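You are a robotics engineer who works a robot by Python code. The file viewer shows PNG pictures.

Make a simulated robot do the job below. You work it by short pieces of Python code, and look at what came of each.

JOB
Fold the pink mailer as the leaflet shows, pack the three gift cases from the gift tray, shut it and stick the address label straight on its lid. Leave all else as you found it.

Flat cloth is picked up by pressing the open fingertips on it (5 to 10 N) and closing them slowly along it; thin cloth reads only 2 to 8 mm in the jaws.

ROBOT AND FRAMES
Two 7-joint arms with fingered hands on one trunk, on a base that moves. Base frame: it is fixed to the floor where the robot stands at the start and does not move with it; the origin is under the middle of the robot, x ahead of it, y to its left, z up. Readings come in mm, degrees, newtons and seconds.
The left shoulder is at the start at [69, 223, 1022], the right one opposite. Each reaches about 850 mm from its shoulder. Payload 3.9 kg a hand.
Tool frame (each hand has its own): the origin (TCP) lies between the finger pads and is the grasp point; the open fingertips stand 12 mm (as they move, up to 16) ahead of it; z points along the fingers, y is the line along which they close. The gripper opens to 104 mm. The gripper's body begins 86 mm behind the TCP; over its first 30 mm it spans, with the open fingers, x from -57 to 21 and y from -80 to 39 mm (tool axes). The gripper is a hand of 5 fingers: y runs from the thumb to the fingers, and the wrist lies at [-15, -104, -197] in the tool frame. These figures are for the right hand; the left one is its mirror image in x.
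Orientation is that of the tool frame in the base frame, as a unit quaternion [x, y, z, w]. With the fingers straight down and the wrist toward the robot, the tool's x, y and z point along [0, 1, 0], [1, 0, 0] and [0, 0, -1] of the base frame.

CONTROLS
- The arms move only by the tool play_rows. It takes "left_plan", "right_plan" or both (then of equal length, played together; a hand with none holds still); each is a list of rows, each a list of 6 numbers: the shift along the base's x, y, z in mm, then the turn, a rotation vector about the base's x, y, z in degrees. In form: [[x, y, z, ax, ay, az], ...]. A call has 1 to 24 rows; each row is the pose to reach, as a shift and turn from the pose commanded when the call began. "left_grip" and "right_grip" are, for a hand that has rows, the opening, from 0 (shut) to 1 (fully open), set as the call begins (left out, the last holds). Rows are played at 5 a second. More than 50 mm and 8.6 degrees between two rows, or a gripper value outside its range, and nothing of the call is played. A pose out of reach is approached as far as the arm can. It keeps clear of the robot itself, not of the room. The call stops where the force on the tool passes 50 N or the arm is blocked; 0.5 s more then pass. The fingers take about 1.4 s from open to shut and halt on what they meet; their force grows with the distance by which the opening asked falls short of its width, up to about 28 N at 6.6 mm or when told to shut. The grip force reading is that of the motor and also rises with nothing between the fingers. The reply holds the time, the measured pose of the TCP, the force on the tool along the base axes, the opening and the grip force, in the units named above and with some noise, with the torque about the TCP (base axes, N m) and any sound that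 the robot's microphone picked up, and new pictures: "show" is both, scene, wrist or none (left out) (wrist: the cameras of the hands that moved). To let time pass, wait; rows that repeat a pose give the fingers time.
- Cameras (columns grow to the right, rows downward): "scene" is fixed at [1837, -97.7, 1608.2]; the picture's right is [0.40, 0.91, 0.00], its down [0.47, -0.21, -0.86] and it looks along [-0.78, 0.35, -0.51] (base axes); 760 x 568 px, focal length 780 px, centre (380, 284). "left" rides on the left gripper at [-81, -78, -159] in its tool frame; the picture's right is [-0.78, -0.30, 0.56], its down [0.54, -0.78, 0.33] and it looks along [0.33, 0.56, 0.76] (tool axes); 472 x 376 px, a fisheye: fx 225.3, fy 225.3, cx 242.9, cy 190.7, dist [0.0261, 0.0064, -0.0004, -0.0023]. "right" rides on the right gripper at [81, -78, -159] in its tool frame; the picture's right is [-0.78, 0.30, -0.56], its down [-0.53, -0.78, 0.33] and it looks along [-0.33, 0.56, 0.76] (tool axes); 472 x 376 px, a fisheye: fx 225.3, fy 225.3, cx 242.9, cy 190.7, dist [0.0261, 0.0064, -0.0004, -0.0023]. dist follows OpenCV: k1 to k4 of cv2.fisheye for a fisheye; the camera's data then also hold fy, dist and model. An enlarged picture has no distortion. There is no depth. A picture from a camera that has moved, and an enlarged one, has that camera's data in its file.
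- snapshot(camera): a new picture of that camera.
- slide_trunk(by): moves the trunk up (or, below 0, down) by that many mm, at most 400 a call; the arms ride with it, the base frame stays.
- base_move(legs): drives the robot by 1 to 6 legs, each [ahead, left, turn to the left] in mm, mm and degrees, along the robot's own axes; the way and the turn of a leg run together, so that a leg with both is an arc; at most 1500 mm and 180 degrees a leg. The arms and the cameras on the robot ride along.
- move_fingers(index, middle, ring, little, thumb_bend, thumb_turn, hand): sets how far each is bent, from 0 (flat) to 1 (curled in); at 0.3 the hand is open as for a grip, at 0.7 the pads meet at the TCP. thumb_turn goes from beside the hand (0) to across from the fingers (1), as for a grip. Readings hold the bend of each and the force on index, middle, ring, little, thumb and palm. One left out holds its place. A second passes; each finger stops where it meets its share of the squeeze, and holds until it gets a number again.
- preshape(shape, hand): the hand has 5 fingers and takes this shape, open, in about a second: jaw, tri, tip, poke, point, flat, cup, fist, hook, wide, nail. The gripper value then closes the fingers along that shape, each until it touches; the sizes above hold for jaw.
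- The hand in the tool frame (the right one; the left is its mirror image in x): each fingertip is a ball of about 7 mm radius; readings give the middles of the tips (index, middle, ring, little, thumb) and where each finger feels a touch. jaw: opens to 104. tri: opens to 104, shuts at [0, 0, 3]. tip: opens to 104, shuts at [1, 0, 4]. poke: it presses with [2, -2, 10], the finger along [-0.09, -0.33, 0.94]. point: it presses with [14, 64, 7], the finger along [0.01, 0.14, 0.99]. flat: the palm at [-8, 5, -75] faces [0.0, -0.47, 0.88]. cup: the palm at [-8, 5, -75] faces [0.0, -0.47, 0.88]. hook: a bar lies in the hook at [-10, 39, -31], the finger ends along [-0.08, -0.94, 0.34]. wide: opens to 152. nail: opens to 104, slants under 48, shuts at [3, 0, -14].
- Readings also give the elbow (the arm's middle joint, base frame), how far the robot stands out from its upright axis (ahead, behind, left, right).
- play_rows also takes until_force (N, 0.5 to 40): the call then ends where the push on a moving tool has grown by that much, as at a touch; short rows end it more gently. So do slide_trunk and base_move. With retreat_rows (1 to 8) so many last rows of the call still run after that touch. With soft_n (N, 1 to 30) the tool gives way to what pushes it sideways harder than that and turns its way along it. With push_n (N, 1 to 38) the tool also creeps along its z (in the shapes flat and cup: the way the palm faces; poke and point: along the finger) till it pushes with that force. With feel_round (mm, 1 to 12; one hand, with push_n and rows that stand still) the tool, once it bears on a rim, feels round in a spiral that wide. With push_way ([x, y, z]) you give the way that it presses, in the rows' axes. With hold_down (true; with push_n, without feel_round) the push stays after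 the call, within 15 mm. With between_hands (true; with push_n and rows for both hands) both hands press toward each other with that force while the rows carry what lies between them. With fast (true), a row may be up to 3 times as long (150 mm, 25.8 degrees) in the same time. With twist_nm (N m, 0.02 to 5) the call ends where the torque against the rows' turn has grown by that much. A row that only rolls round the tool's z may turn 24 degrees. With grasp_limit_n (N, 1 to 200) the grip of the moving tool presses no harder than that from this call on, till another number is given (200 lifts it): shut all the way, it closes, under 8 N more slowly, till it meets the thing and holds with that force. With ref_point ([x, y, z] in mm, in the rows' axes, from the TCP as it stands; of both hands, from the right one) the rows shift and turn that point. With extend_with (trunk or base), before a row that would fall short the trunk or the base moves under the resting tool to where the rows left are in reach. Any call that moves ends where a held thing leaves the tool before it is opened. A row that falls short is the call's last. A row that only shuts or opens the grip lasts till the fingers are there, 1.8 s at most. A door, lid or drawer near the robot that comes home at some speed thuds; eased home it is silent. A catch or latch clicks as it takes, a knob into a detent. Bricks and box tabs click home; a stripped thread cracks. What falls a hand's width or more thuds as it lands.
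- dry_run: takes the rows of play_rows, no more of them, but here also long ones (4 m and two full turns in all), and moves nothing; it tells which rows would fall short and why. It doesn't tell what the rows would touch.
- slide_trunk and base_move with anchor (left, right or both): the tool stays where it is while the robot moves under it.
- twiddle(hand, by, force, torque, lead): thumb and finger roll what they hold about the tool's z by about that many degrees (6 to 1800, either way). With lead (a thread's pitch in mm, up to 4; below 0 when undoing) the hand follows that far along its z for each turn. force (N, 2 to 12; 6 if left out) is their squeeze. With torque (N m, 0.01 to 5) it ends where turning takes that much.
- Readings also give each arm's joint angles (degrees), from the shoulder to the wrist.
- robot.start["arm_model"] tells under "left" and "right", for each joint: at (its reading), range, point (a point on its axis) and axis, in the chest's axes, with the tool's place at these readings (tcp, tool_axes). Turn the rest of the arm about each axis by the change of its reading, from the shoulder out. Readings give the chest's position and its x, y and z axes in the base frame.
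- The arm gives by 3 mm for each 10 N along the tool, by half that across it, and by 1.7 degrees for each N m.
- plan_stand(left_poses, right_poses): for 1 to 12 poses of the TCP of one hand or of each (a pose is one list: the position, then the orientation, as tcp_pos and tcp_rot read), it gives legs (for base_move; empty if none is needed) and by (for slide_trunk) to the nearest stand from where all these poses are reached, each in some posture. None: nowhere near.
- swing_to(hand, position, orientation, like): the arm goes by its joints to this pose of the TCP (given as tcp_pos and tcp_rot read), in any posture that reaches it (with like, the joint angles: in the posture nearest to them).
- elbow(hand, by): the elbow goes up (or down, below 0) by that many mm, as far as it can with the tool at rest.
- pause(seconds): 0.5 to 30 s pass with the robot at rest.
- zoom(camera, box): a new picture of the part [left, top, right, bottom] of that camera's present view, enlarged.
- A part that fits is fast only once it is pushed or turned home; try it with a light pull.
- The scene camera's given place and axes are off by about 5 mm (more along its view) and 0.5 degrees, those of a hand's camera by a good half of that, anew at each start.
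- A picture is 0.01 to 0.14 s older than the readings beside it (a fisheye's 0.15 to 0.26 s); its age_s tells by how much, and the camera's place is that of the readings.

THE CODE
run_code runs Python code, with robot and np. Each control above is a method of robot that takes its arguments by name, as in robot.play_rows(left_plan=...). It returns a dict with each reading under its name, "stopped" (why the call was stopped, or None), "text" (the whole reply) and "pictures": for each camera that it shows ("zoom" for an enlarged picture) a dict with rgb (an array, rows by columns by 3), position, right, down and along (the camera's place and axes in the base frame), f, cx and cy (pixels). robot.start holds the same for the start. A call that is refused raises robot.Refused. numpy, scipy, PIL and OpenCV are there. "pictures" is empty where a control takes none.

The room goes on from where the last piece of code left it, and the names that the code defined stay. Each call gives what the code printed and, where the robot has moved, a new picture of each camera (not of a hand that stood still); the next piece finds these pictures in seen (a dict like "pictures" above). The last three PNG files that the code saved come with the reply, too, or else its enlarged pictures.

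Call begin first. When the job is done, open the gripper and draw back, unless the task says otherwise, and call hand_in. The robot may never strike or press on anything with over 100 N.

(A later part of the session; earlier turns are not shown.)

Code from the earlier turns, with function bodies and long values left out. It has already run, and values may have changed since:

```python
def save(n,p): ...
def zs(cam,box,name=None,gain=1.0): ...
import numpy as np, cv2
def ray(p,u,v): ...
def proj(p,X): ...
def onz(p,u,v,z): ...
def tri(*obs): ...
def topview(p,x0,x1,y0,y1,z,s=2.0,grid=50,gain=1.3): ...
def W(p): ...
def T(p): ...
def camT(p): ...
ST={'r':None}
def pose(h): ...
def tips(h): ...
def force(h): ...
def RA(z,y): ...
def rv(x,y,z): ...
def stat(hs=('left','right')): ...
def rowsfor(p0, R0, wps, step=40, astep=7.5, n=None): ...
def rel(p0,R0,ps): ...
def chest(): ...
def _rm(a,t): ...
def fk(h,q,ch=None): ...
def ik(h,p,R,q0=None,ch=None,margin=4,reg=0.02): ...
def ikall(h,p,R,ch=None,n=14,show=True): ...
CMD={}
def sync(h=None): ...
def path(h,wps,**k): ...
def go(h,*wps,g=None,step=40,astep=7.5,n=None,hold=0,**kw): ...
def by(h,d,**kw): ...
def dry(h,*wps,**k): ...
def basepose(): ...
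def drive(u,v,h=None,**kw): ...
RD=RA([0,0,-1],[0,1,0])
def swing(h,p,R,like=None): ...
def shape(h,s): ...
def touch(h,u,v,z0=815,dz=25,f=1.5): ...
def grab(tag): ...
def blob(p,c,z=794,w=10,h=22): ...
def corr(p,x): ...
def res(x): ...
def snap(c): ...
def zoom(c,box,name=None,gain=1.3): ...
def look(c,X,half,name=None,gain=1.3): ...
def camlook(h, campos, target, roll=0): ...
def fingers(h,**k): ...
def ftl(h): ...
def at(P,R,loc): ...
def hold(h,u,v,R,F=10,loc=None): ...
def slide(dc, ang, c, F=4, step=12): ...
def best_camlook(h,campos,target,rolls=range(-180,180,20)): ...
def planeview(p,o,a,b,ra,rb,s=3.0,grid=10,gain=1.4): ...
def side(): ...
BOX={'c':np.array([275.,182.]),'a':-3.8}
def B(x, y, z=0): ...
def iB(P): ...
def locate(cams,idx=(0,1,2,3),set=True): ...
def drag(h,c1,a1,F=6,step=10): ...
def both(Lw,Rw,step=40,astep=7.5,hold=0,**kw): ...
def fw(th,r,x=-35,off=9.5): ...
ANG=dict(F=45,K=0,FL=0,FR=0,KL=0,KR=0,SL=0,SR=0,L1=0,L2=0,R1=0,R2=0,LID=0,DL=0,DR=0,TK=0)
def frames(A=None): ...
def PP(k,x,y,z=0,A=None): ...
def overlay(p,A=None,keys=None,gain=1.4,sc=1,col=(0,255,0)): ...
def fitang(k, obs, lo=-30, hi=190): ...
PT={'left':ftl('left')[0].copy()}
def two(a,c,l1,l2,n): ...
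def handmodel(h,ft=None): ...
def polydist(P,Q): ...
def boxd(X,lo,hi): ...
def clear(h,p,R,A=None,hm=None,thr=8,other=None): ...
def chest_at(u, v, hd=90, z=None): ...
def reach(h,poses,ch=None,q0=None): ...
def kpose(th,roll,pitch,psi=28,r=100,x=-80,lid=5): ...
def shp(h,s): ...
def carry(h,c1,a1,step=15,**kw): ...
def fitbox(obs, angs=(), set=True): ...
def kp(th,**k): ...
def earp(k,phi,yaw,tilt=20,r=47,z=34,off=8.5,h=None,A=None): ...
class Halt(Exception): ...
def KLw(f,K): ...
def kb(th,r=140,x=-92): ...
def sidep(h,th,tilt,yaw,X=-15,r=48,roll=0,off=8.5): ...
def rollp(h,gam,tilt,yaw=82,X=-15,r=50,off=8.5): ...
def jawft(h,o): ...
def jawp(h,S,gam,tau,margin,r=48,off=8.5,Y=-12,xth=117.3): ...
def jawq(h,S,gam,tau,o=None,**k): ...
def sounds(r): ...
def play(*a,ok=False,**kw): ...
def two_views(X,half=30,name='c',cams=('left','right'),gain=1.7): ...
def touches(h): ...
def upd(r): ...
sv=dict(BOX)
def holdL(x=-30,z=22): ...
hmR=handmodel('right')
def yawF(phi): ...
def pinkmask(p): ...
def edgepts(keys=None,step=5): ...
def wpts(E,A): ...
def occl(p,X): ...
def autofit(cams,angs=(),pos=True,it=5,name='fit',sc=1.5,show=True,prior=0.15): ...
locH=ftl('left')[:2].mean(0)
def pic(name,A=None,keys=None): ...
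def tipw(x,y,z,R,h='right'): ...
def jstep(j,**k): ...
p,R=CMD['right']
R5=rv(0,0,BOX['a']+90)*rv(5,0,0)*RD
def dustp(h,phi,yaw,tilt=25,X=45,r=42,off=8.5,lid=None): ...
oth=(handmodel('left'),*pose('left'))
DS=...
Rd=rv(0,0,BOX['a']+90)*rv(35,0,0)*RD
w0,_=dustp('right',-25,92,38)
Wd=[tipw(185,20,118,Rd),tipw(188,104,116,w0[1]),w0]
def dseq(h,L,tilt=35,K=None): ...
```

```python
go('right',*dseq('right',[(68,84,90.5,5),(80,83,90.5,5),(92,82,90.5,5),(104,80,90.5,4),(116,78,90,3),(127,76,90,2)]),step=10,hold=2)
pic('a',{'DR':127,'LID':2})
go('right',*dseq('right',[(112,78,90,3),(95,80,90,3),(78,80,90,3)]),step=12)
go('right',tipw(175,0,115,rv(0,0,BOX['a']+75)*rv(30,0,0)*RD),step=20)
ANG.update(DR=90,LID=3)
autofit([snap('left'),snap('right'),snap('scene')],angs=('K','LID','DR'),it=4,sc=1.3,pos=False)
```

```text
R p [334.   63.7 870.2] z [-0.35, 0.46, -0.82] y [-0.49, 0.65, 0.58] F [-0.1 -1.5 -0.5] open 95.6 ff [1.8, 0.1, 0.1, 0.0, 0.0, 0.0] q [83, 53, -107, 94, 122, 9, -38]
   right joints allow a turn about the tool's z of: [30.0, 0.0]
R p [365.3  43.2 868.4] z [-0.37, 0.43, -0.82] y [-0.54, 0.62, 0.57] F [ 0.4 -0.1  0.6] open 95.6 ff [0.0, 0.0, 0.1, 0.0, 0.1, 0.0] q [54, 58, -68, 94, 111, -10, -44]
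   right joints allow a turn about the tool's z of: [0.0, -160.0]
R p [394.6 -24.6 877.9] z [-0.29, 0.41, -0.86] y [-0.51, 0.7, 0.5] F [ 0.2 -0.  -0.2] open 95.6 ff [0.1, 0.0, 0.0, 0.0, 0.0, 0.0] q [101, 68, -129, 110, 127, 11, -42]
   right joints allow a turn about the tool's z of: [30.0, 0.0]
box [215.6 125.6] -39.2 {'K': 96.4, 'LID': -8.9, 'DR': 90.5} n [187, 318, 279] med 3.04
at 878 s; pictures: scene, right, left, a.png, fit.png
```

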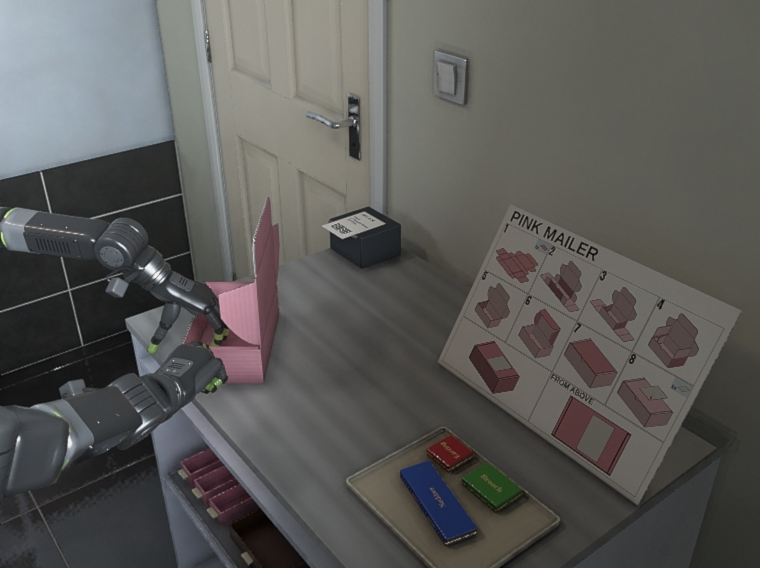

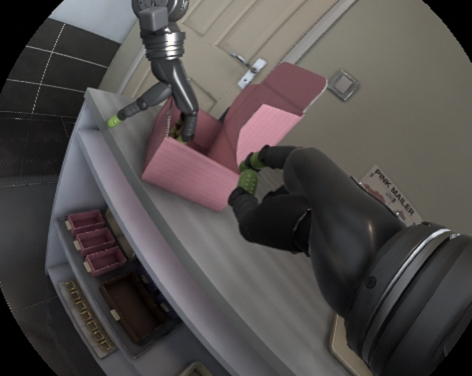

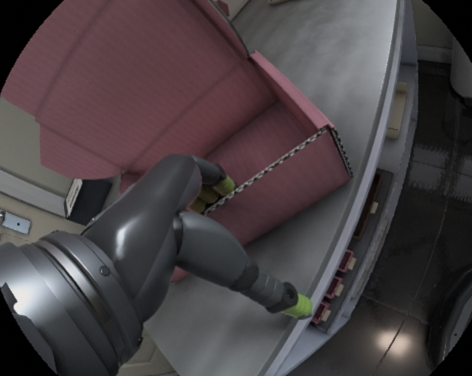

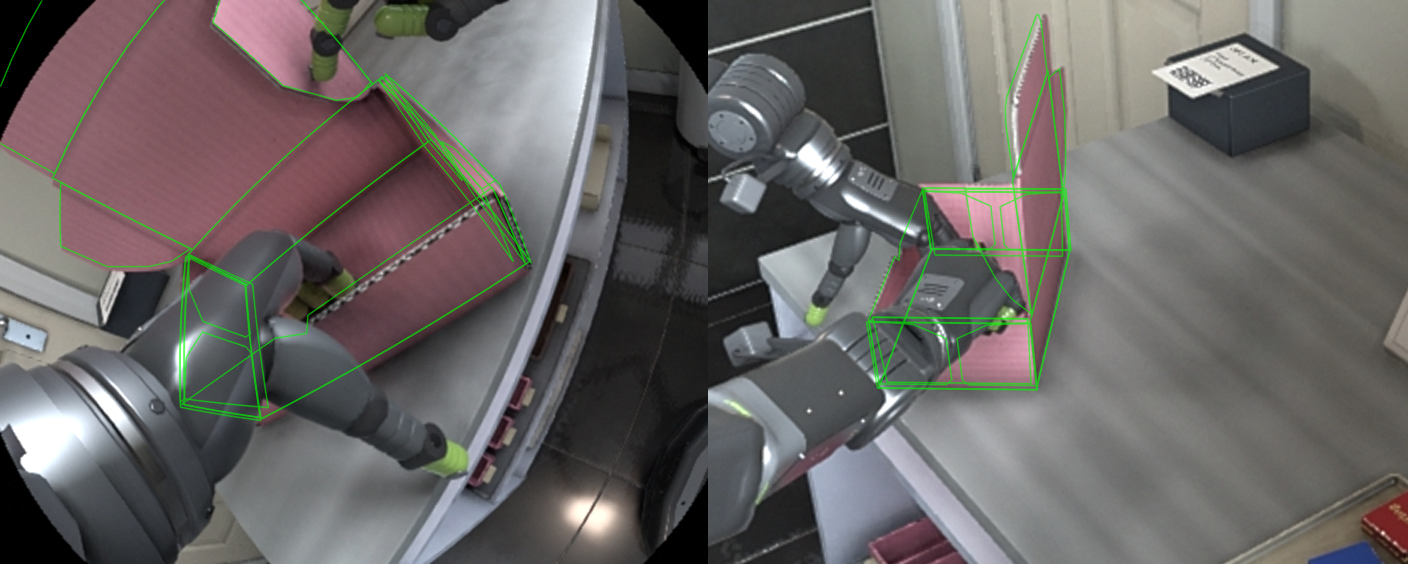

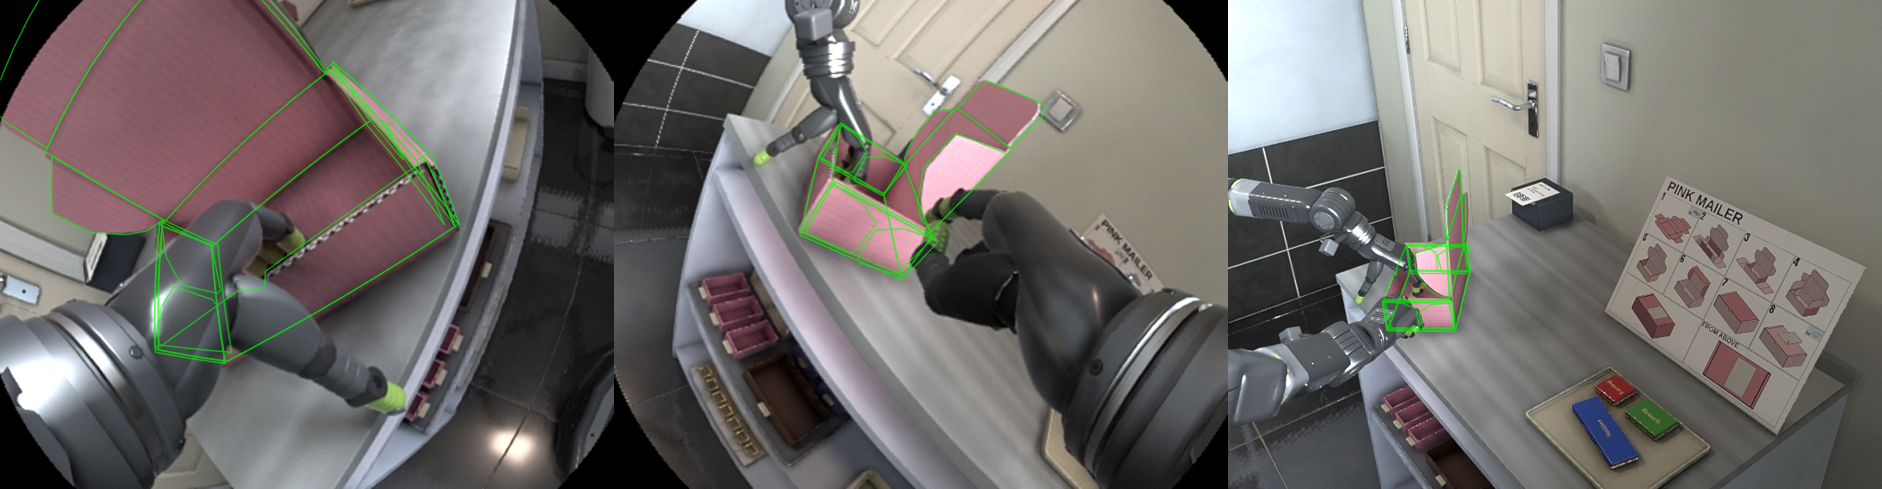

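```python
ANG.update(K=90,LID=0,DR=90)
go('right',(np.array([470,-50,900.]),rv(0,0,30)*rv(25,0,0)*RD),(np.array([560,-60,900.]),rv(0,0,20)*rv(20,0,0)*RD))
p,R=CMD['left']; print(p,pose('left')[0])
go('left',(np.r_[pose('left')[0][:2],835],R),step=12)
sync()
autofit([snap('left'),snap('right'),snap('scene')],angs=('LID',),it=4,sc=1.3)
sv=dict(BOX)
BOX['c']=np.array([320,130.]);BOX['a']=25
for b in[(162,-532),(300,-500),(360,-480)]:
    ch=chest_at(*b); print(b)
    reach('left',[holdL(-27,25)],ch)
    reach('left',[dustp('left',f,y,35)[0] for f,y in((-25,92),(40,87),(127,76))],ch,q0=[53,44,-48,57,136,-49,-85])
    reach('right',[at(B(0,-44,10),rv(0,0,25)*RD,locH*[-1,1,1])],ch,q0=[70,16,-77,68,58,-49,14])
BOX.update(sv)
```

```text
R p [465.2 -45.6 896.4] z [-0.22, 0.37, -0.9] y [-0.46, 0.77, 0.44] F [-0.2  0.8  0.1] open 95.6 ff [0.0, 0.1, 0.0, 0.0, 0.0, 0.0] q [124, 76, -148, 113, 153, 4, -67]
   right hand out of reach, approached as far as the arm can: row 3 (row 3: joint 3, 5 at its end (1 is at the shoulder); short by 8.0 mm and 1.0 degrees) | right joints allow a turn about the tool's z of: [0.0, -180.0]
Traceback (most recent call last):
  File "code148", line 2, in <module>
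    go('right',(np.array([470,-50,900.]),rv(0,0,30)*rv(25,0,0)*RD),(np.array([560,-60,900.]),rv(0,0,20)*rv(20,0,0)*RD))
    ~~^^^^^^^^^^^^^^^^^^^^^^^^^^^^^^^^^^^^^^^^^^^^^^^^^^^^^^^^^^^^^^^^^^^^^^^^^^^^^^^^^^^^^^^^^^^^^^^^^^^^^^^^^^^^^^^^^
  File "code95", line 3, in play
    if not ok and ((r['stopped'] and not any(k in kw for k in('until_force','twist_nm'))) or 'short by' in r['text']): raise Halt(r['stopped'] or 'short')
                                                                                                                       ^^^^^^^^^^^^^^^^^^^^^^^^^^^^^^^^^^^
Halt: short
at 880 s; pictures: scene, right, left
```

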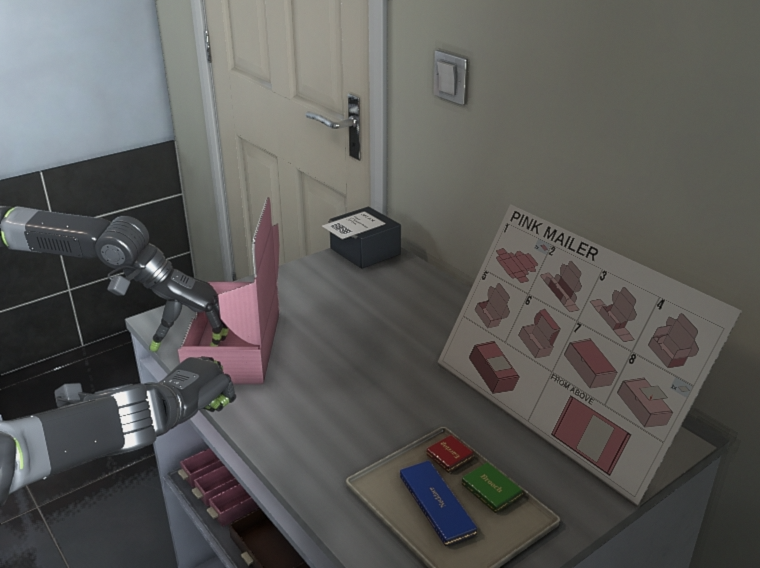

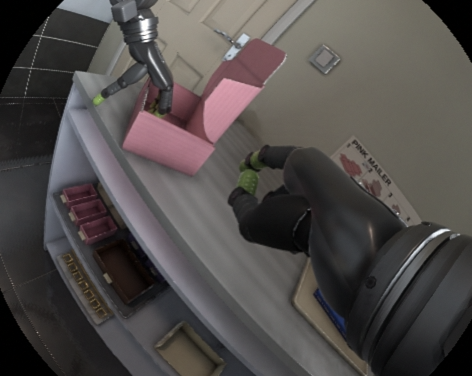

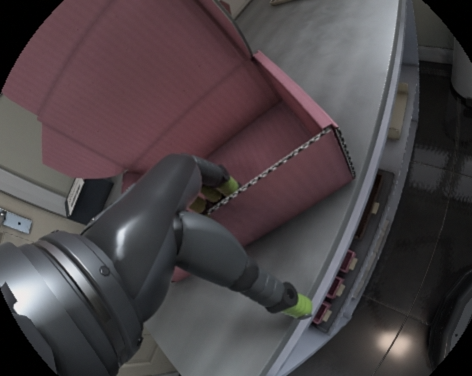

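```python
pp=(np.array([560,-60,920.]),rv(0,0,15)*rv(10,0,0)*RD)
ikall('right',*pp)
swing('right',*pp,like=[40,55,-40,120,40,-70,30])
p,R=CMD['left']; print(p,pose('left')[0])
go('left',(np.r_[pose('left')[0][:2],835],R),step=12)
sync()
autofit([snap('left'),snap('right'),snap('scene')],angs=('LID',),it=4,sc=1.3)
sv=dict(BOX)
BOX['c']=np.array([320,130.]);BOX['a']=25
for b in[(162,-532),(300,-500),(360,-480)]:
    ch=chest_at(*b); print(b)
    reach('left',[holdL(-27,25)],ch)
    reach('left',[dustp('left',f,y,35)[0] for f,y in((-25,92),(40,87),(127,76))],ch,q0=[53,44,-48,57,136,-49,-85])
    reach('right',[at(B(0,-44,10),rv(0,0,25)*RD,locH*[-1,1,1])],ch,q0=[70,16,-77,68,58,-49,14])
BOX.update(sv)
```

```text
33 [85, 87, -91, 111, 74, -36, 16] elbow [ 715.5 -469.2 1140.5]
33 [13, 52, 10, 111, 60, -73, -3] elbow [ 650.1 -453.8  955. ]
33 [14, 48, 12, 111, 58, -77, -5] elbow [ 635.5 -446.3  938.7]
33 [41, 86, -45, 111, 73, -39, 15] elbow [ 715.  -471.5 1124.1]
30 [18, 39, 17, 111, 53, -85, -11] elbow [ 599.5 -426.3  908.4]
22 [-24, 125, -8, 111, -12, -2, 127] elbow [ 660.1 -404.9 1302.3]
R p [561.5 -59.4 917.8] z [-0.05, 0.17, -0.98] y [-0.25, 0.95, 0.18] F [ 0.1 -0.3 -0.3] open 95.6 ff [0.1, 0.0, 0.0, 0.0, 0.0, 0.1] q [26, 84, -28, 111, 74, -40, 13]
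[171.4  73.1 803.9] [177.7  76.  803.8]
L p [178.6  75.2 816.6] z [0.0, 0.0, -1.0] y [0.63, 0.78, 0.0] F [-0.1  0.7  0.6] open 91.0 ff [0.0, 0.0, 0.1, 0.0, 0.0, 0.0] q [71, 14, -75, 67, 58, -53, 14]
   left joints allow a turn about the tool's z of: [50.0, -100.0]
box [213.4 124.5] -38.5 {'LID': -1.2} n [186, 217, 262] med 1.97
(162, -532)
   [78, -19, -90, 43, 38, -78, 94] 15.9 4.8 elbow [  66. -211. 1060.]
   [69, 15, -57, 34, 129, -54, -86] 0.0 0.0 elbow [-131. -207. 1020.]
   [63, 28, -64, 65, 123, -33, -68] 0.0 0.0 elbow [-198. -243.  999.]
   [59, 23, -62, 74, 77, -21, -23] 0.0 0.0 elbow [-171. -244.  975.]
   [67, 41, -74, 83, 58, -50, 20] 0.0 0.0 elbow [ 585. -266. 1033.]
(300, -500)
   [67, 3, -75, 75, 23, -95, 89] 0.0 0.0 elbow [  82. -176.  999.]
   [65, 31, -53, 40, 132, -63, -88] 0.0 0.0 elbow [ -78. -212. 1016.]
   [56, 43, -55, 70, 131, -45, -77] 0.0 0.0 elbow [-135. -267. 1000.]
   [62, 45, -72, 85, 120, -17, -55] 0.0 0.0 elbow [-142. -261. 1021.]
   [66, 26, -75, 87, 43, -60, 39] 0.0 0.0 elbow [ 651. -200. 1008.]
(360, -480)
   [62, 13, -71, 89, 21, -98, 87] 0.0 0.0 elbow [  82. -172.  981.]
   [63, 37, -51, 40, 134, -69, -91] 0.0 0.0 elbow [ -46. -210. 1018.]
   [52, 49, -51, 70, 135, -51, -81] 0.0 0.0 elbow [-101. -274. 1006.]
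   [54, 52, -62, 87, 126, -23, -63] 0.0 0.0 elbow [-110. -280. 1014.]
   [66, 19, -76, 87, 38, -65, 45] 0.0 0.0 elbow [ 671. -169.  999.]
at 886 s; pictures: scene, right, left, fit.png
```

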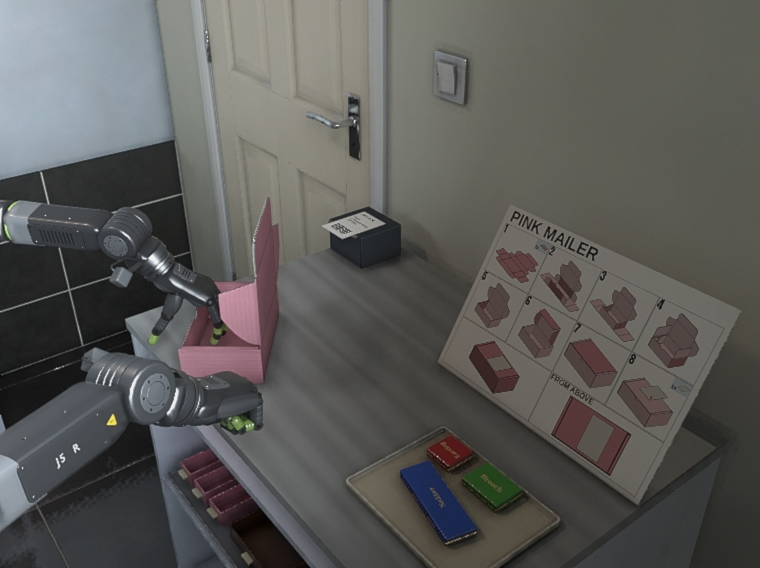

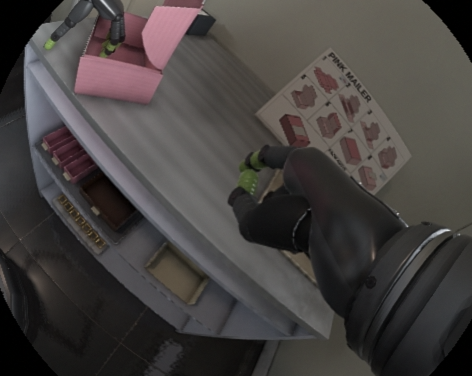

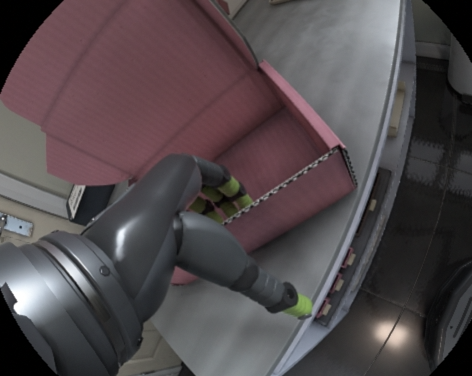

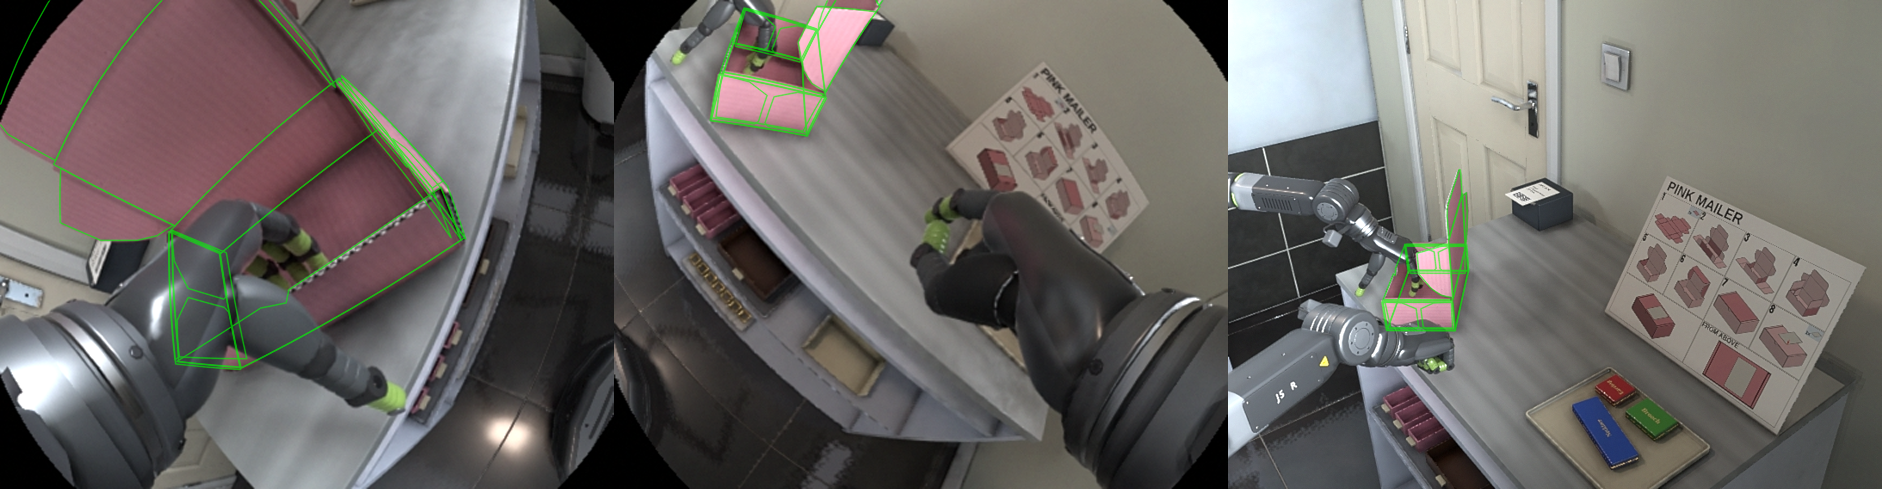

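```python
go('left',holdL(-27,26),g=0.4,hold=4,step=15)
go('left',holdL(-27,24),g=0,hold=5,grasp_limit_n=20)
BOX['a']+=4
carry('left',np.array([250,125.]),-12)
pl=CMD['left']
drive(310,-480,anchor='left'); sync(); go('left',pl,quiet=True)
carry('left',np.array([320,128.]),25)
go('left',CMD['left'],g=0.45,hold=4,grasp_limit_n=200)
p,R=CMD['left']
go('left',(p+[0,0,85],R),(p+[-60,-60,110],rv(0,0,0)*RD),step=25)
autofit([snap('left'),snap('right'),snap('scene')],angs=('LID',),it=5,sc=1.3)
```

```text
L p [149.3  89.7 818.9] z [0.0, 0.0, -1.0] y [0.63, 0.78, 0.0] F [ 0.  -0.4  0.2] open 42.1 ff [0.0, 0.0, 0.1, 0.0, 0.1, 0.0] q [71, 16, -74, 65, 61, -52, 9]
   left joints allow a turn about the tool's z of: [50.0, -100.0]
L p [151.4  90.4 816.6] z [0.0, 0.0, -1.0] y [0.63, 0.78, 0.0] F [-0.2 -0.5  0.6] open 0.2 ff [2.8, 0.7, 0.7, 1.2, 5.1, 0.0] q [71, 16, -74, 64, 61, -52, 9]
   left joints allow a turn about the tool's z of: [50.0, -100.0]
L p [204.5  68.  816.5] z [0.0, -0.0, -1.0] y [0.28, 0.96, 0.0] F [-0.   0.3 -0.1] open 0.2 ff [13.3, 4.1, 0.8, 0.8, 19.1, 0.0] q [70, 8, -76, 70, 38, -64, 48]
   left joints allow a turn about the tool's z of: [70.0, -70.0]
base [ 315.  -481.7   89.9] None [596.0, 387.0, 470.0, 615.0]
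L p [319.9  56.  816.1] z [0.0, -0.0, -1.0] y [-0.36, 0.93, -0.0] F [ 0.6 -0.6  0.4] open 0.2 ff [14.0, 2.7, 0.7, 1.9, 19.7, 0.0] q [64, 8, -75, 85, 23, -96, 88]
   left joints allow a turn about the tool's z of: [150.0, -80.0]
L p [319.5  56.6 815.9] z [0.0, 0.0, -1.0] y [-0.36, 0.93, 0.0] F [-0.1  0.5 -0.3] open 45.7 ff [0.0, 0.1, 0.0, 0.1, 0.0, 0.1] q [64, 8, -75, 85, 23, -96, 88]
   left joints allow a turn about the tool's z of: [150.0, -80.0]
L p [257.9  -4.8 926.6] z [0.0, 0.0, -1.0] y [-0.0, 1.0, 0.0] F [0.  0.5 1.3] open 46.1 ff [0.0, 0.0, 0.0, 0.1, 0.1, 0.0] q [72, 27, -70, 115, 39, -99, 74]
   left joints allow a turn about the tool's z of: [230.0, -100.0]
box [315.7 122. ] 26.6 {'LID': -0.9} n [261, 173, 329] med 1.95
at 904 s; pictures: scene, right, left, fit.png
```

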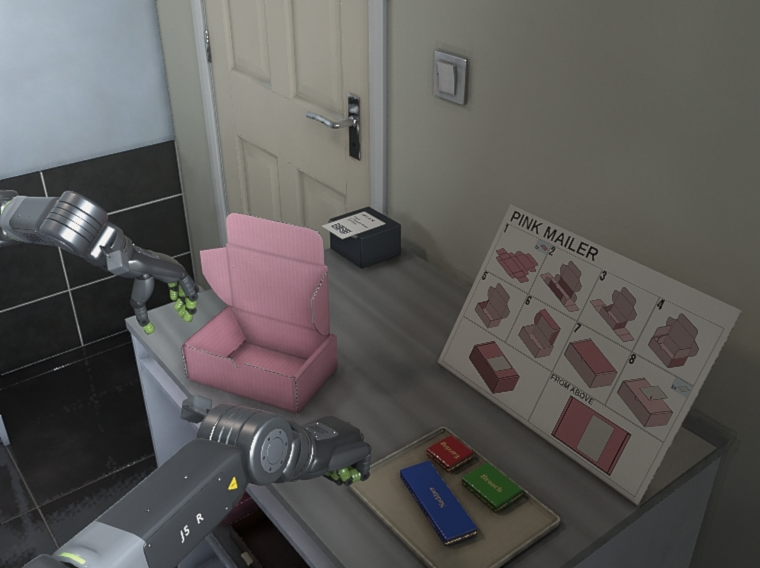

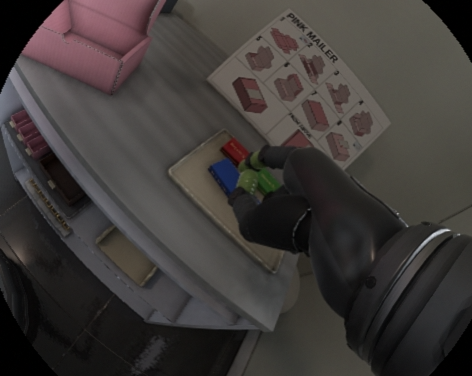

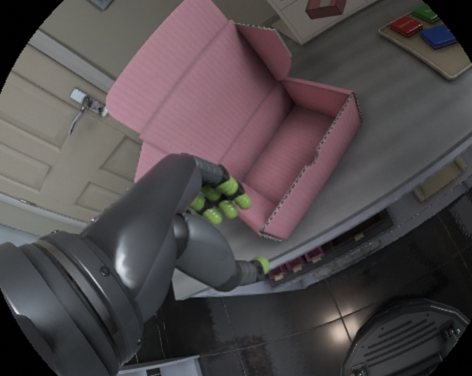

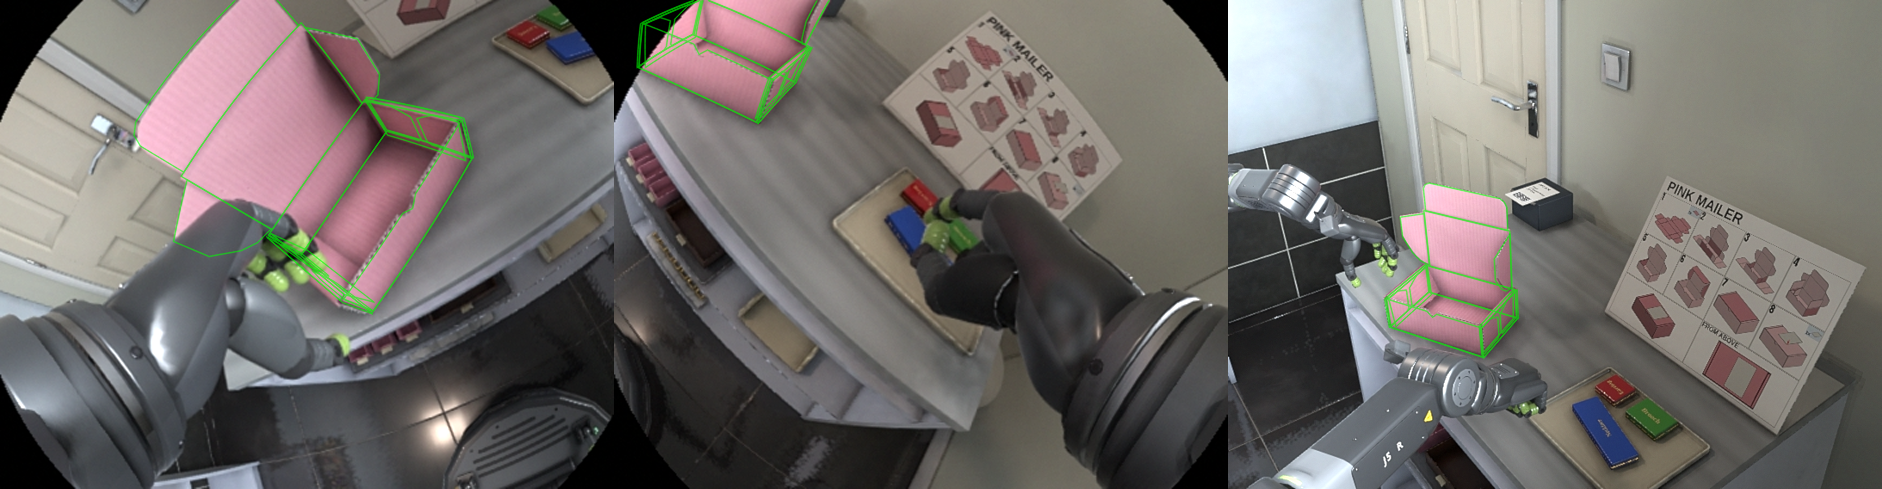

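```python
z1=look('left',B(101,0,3),48,'z1',gain=2.0)
z2=look('scene',B(-101,30,3),40,'z2',gain=1.8)
z3=look('left',B(101,35,3),20,'z3',gain=2.2)
```

```text
at 904 s; pictures: z1.png, z2.png, z3.png
```

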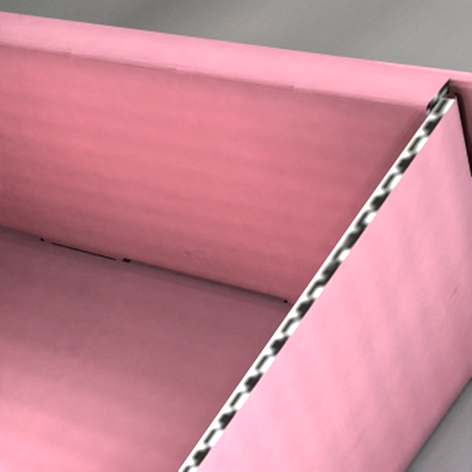

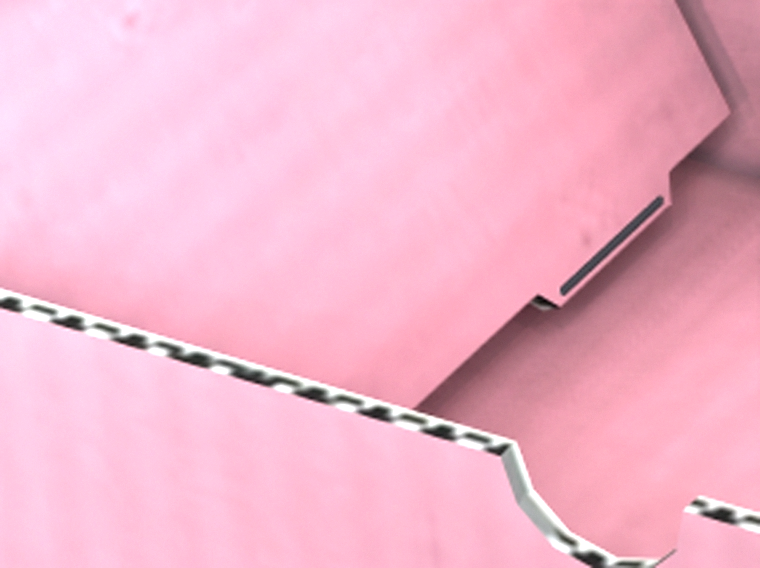

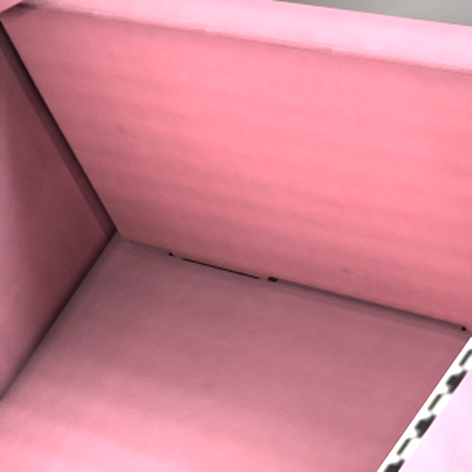

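```python
z=look('scene',B(-70,0,40),90,'z1',gain=1.4)
ims=[]
for g in(140,150,160):
    ims.append(overlay(z,A={**ANG,'L1':g/2,'L2':g/2},keys=['L1','L2','SL'],gain=1.0)[:, 60:560])
save('ov',np.hstack(ims))
```

```text
at 904 s; pictures: z1.png, ov.png
```

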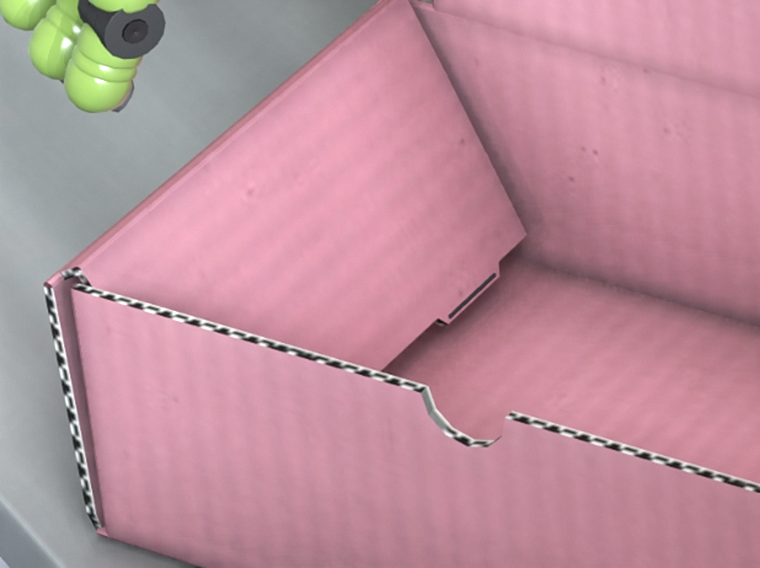

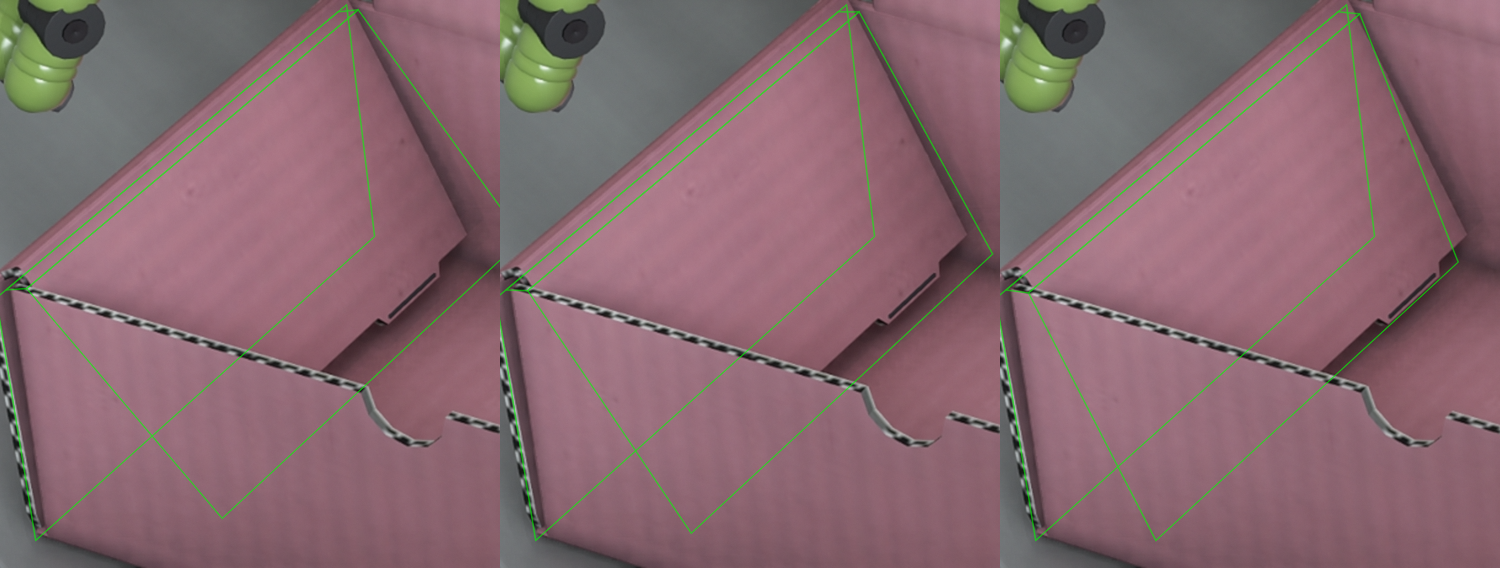

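```python
ANG.update(L1=65,L2=90); sync()
Rb=rv(0,0,BOX['a'])
wl,_,_=jawq('left',90,148,0,35)
hl=handmodel('left',jawft('left',60))
wl=(B(-92,-12,36),wl[1]); print(clear('left',*wl,hm=hl))
go('left',(B(-150,-100,135),rv(0,0,BOX['a']-55)*RD),(B(-115,-20,125),wl[1]),g=60/104,step=30)
shape('right','jaw'); sync('right')
RHd=Rb*RD
go('right',(np.array([520,-10,925.]),rv(0,0,20)*RD),(B(15,-68,110),RHd),g=0.4)
fingers('right',index=.55,middle=.55,ring=.55,little=.55,thumb_bend=.1,thumb_turn=.85)
fingers('right',index=.55,middle=.55,ring=.55,little=.55,thumb_bend=.1,thumb_turn=.85)
locH=ftl('right')[:2].mean(0); hmH=handmodel('right')
w=at(B(10,-44,10),RHd,locH); print(ftl('right')); print(clear('right',*w,hm=hmH,other=(hl,*wl)))
```

```text
{}
L p [221.7  53.3 914.4] z [0.0, -0.0, -1.0] y [0.89, 0.45, 0.0] F [-0.2 -0.   0.7] open 59.6 ff [0.1, 0.1, 0.0, 0.1, 0.1, 0.0] q [73, 37, -67, 90, 84, -65, -15]
   left joints allow a turn about the tool's z of: [130.0, -190.0]
R p [361.7  66.4 903.1] z [0.0, 0.0, -1.0] y [-0.45, 0.89, -0.0] F [ 0.1  0.5 -1.1] open 41.9 ff [0.0, 0.0, 0.0, 0.0, 0.0, 0.0] q [60, 22, -52, 97, 41, -82, 28]
   right joints allow a turn about the tool's z of: [150.0, -120.0]
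[[  5.   27.    4.4]
 [-11.   26.5   3.4]
 [-27.4  27.5   0.7]
 [-42.9  29.8 -11.7]
 [ 24.  -75.2  -7.2]]
{'B:ringD': 3, 'B:idxD': 0, 'B:midD': 1, 'table:ringD': 6, 'table:idxD': 2, 'table:midD': 4}
at 912 s; pictures: scene, right, left
```

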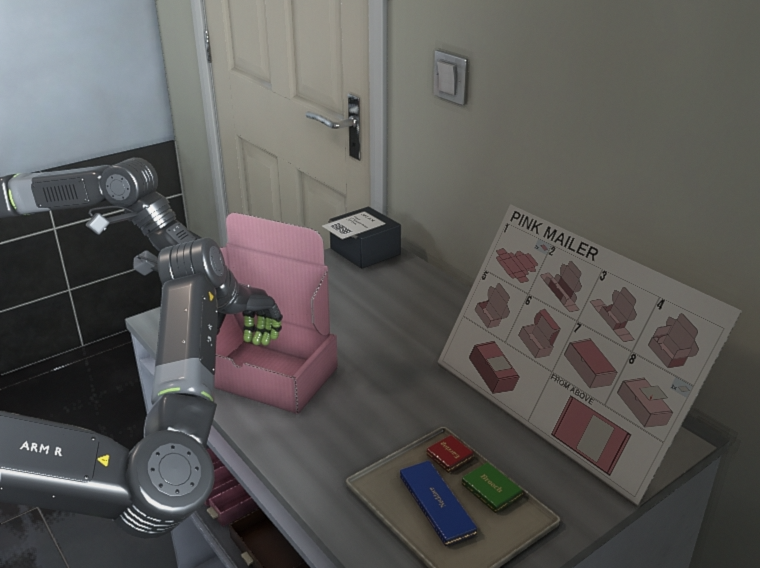

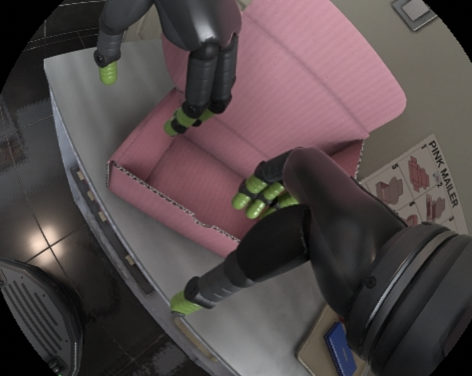

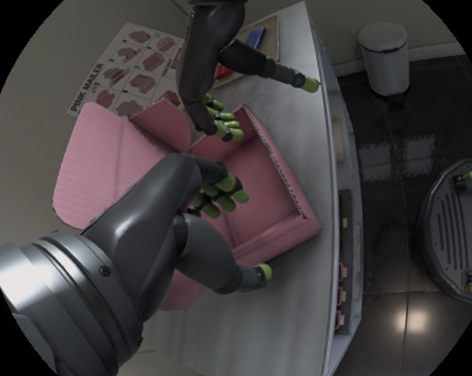

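```python
P=B(12,-44,0)
go('right',at(B(12,-44,60),RHd,locH),quiet=True)
hold('right',P[0],P[1],RHd,F=22,loc=locH)
go('left',(B(-92,-12,100),wl[1]),quiet=True)
go('left',wl,step=12,until_force=5)
def picr(name,A=None,keys=None):
    A={**ANG,**(A or {})}
    save(name,np.hstack([overlay(snap('right'),A=A,sc=1.5,keys=keys),overlay(snap('left'),A=A,sc=1.5,keys=keys)]))
picr('a')
```

```text
R p [354.4  63.8 804.5] z [-0.02, 0.03, -1.0] y [-0.45, 0.89, 0.03] F [ 3.7 -2.7 19.2] open 89.0 ff [11.4, 8.6, 0.0, 0.0, 0.0, 0.0] q [50, 23, -56, 93, 33, -68, 28]
   right joints allow a turn about the tool's z of: [90.0, -110.0]
[337.1  84.9 801.8]
L p [240.2  70.  825.8] z [0.01, -0.0, -1.0] y [0.9, 0.44, 0.0] F [ 0.4 -0.1  0.7] open 59.6 ff [0.0, 0.0, 0.1, 0.0, 0.0, 0.1] q [66, 31, -69, 80, 80, -57, -22]
   left joints allow a turn about the tool's z of: [70.0, -180.0]
at 920 s; pictures: scene, right, left, a.png
```

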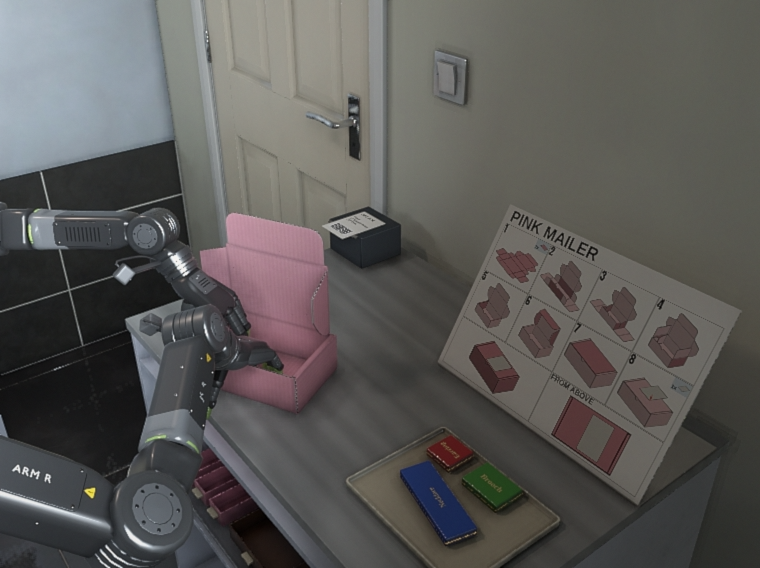

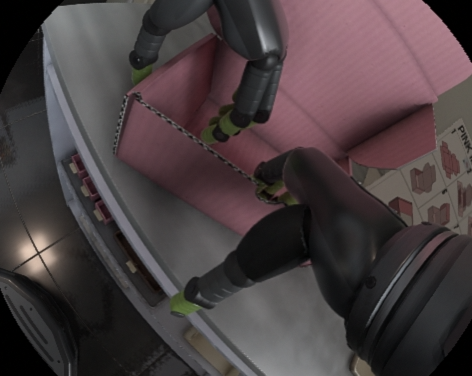

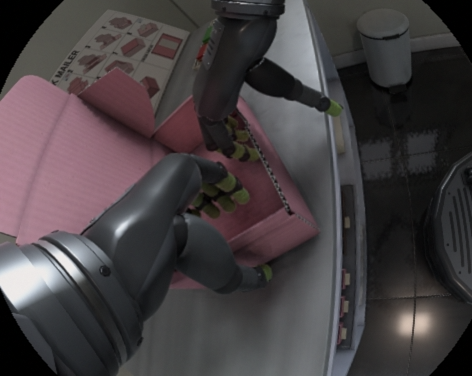

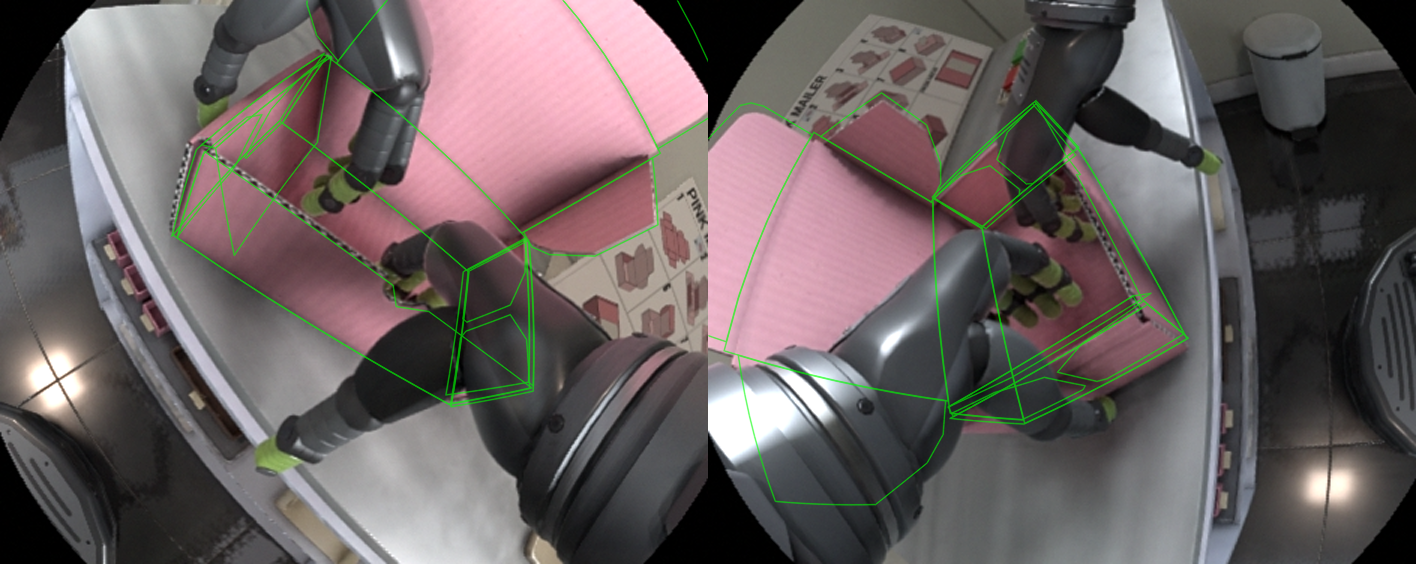

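```python
autofit([snap('left'),snap('right')],angs=('LID',),it=4)
def jstepL(j,dx=0,dz=0,**k):
    w,o,A=jawq('left',*j); w=(w[0]+Rb.apply([dx,0,dz]),w[1]); r=go('left',w,g=o/104,step=10,quiet=True,**k); print(j,np.round(Rb.inv().apply(force('left')),1),r['left_opening'],r['left_finger forces']); return A
print(iB(jawq('left',90,148,0,35)[0][0]))
A=jstepL((90,148,0,35),dx=-1.5,hold=2,grasp_limit_n=22)
A=jstepL((90,158,-2,28),dx=-1.5,hold=1)
```

```text
box [310.2 121.4] 27.0 {'LID': 1.7} n [183, 174] med 1.45
[-93.1 -12.   38.8]
(90, 148, 0, 35) [-0.1 -0.2 -0.4] 34.9 [0.1, 0.1, 0.1, 0.1, 0.1, 0.0]
(90, 158, -2, 28) [-5.3  0.8 -0.2] 28.5 [0.6, 0.0, 0.1, 0.1, 6.1, 0.0]
at 923 s; pictures: scene, left, fit.png
```

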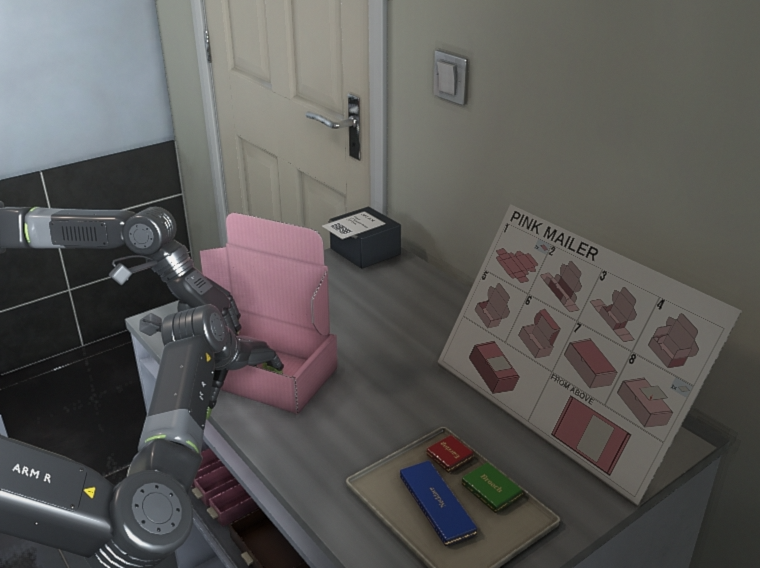

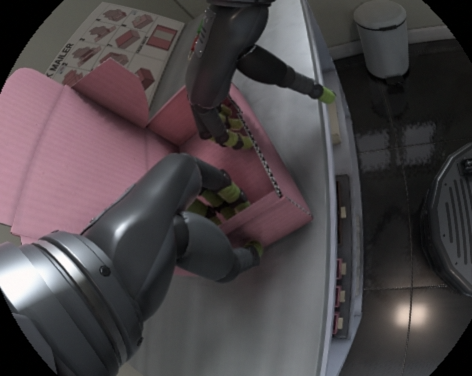

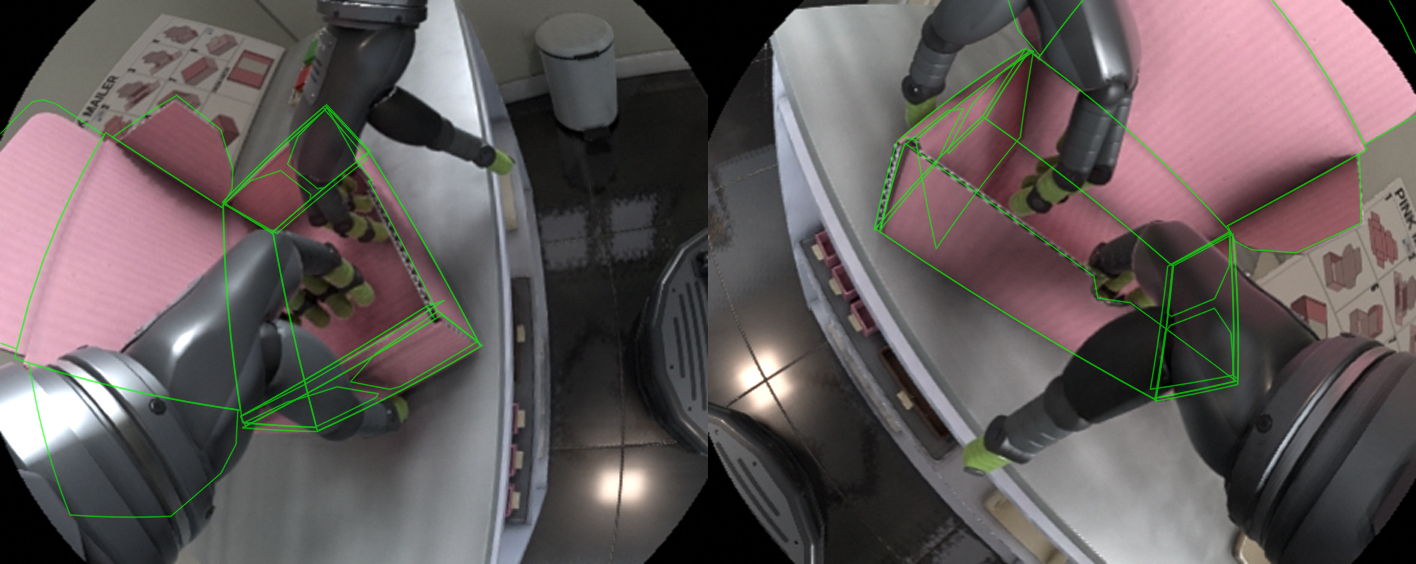

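```python
A=jstepL((90,166,-2,22),dx=-2.8,dz=1.5,hold=1)
A=jstepL((90,173,-2,16),dx=-2.8,dz=2.5,hold=1)
A=jstepL((90,180,-2,10),dx=-2.8,dz=3,hold=2)
r=go('left',CMD['left'],g=0,hold=4,quiet=True); print(np.round(Rb.inv().apply(force('left')),1),r['left_opening'],r['left_finger forces'])
z=look('right',B(-101,20,15),45,'z1',gain=2.0)
```

```text
(90, 166, -2, 22) [-1.6 -0.6  1.6] 18.5 [0.2, 0.1, 0.0, 0.1, 1.9, 0.1]
(90, 173, -2, 16) [-2.3  0.4  1.5] 16.9 [3.1, 0.7, 1.1, 0.0, 7.0, 0.0]
(90, 180, -2, 10) [3.2 0.2 1.7] 11.6 [6.6, 3.4, 2.3, 0.7, 11.0, 0.0]
[ 2.3 -0.1  2.1] 10.0 [9.9, 5.5, 2.4, 1.5, 16.8, 0.1]
at 927 s; pictures: scene, left, z1.png
```

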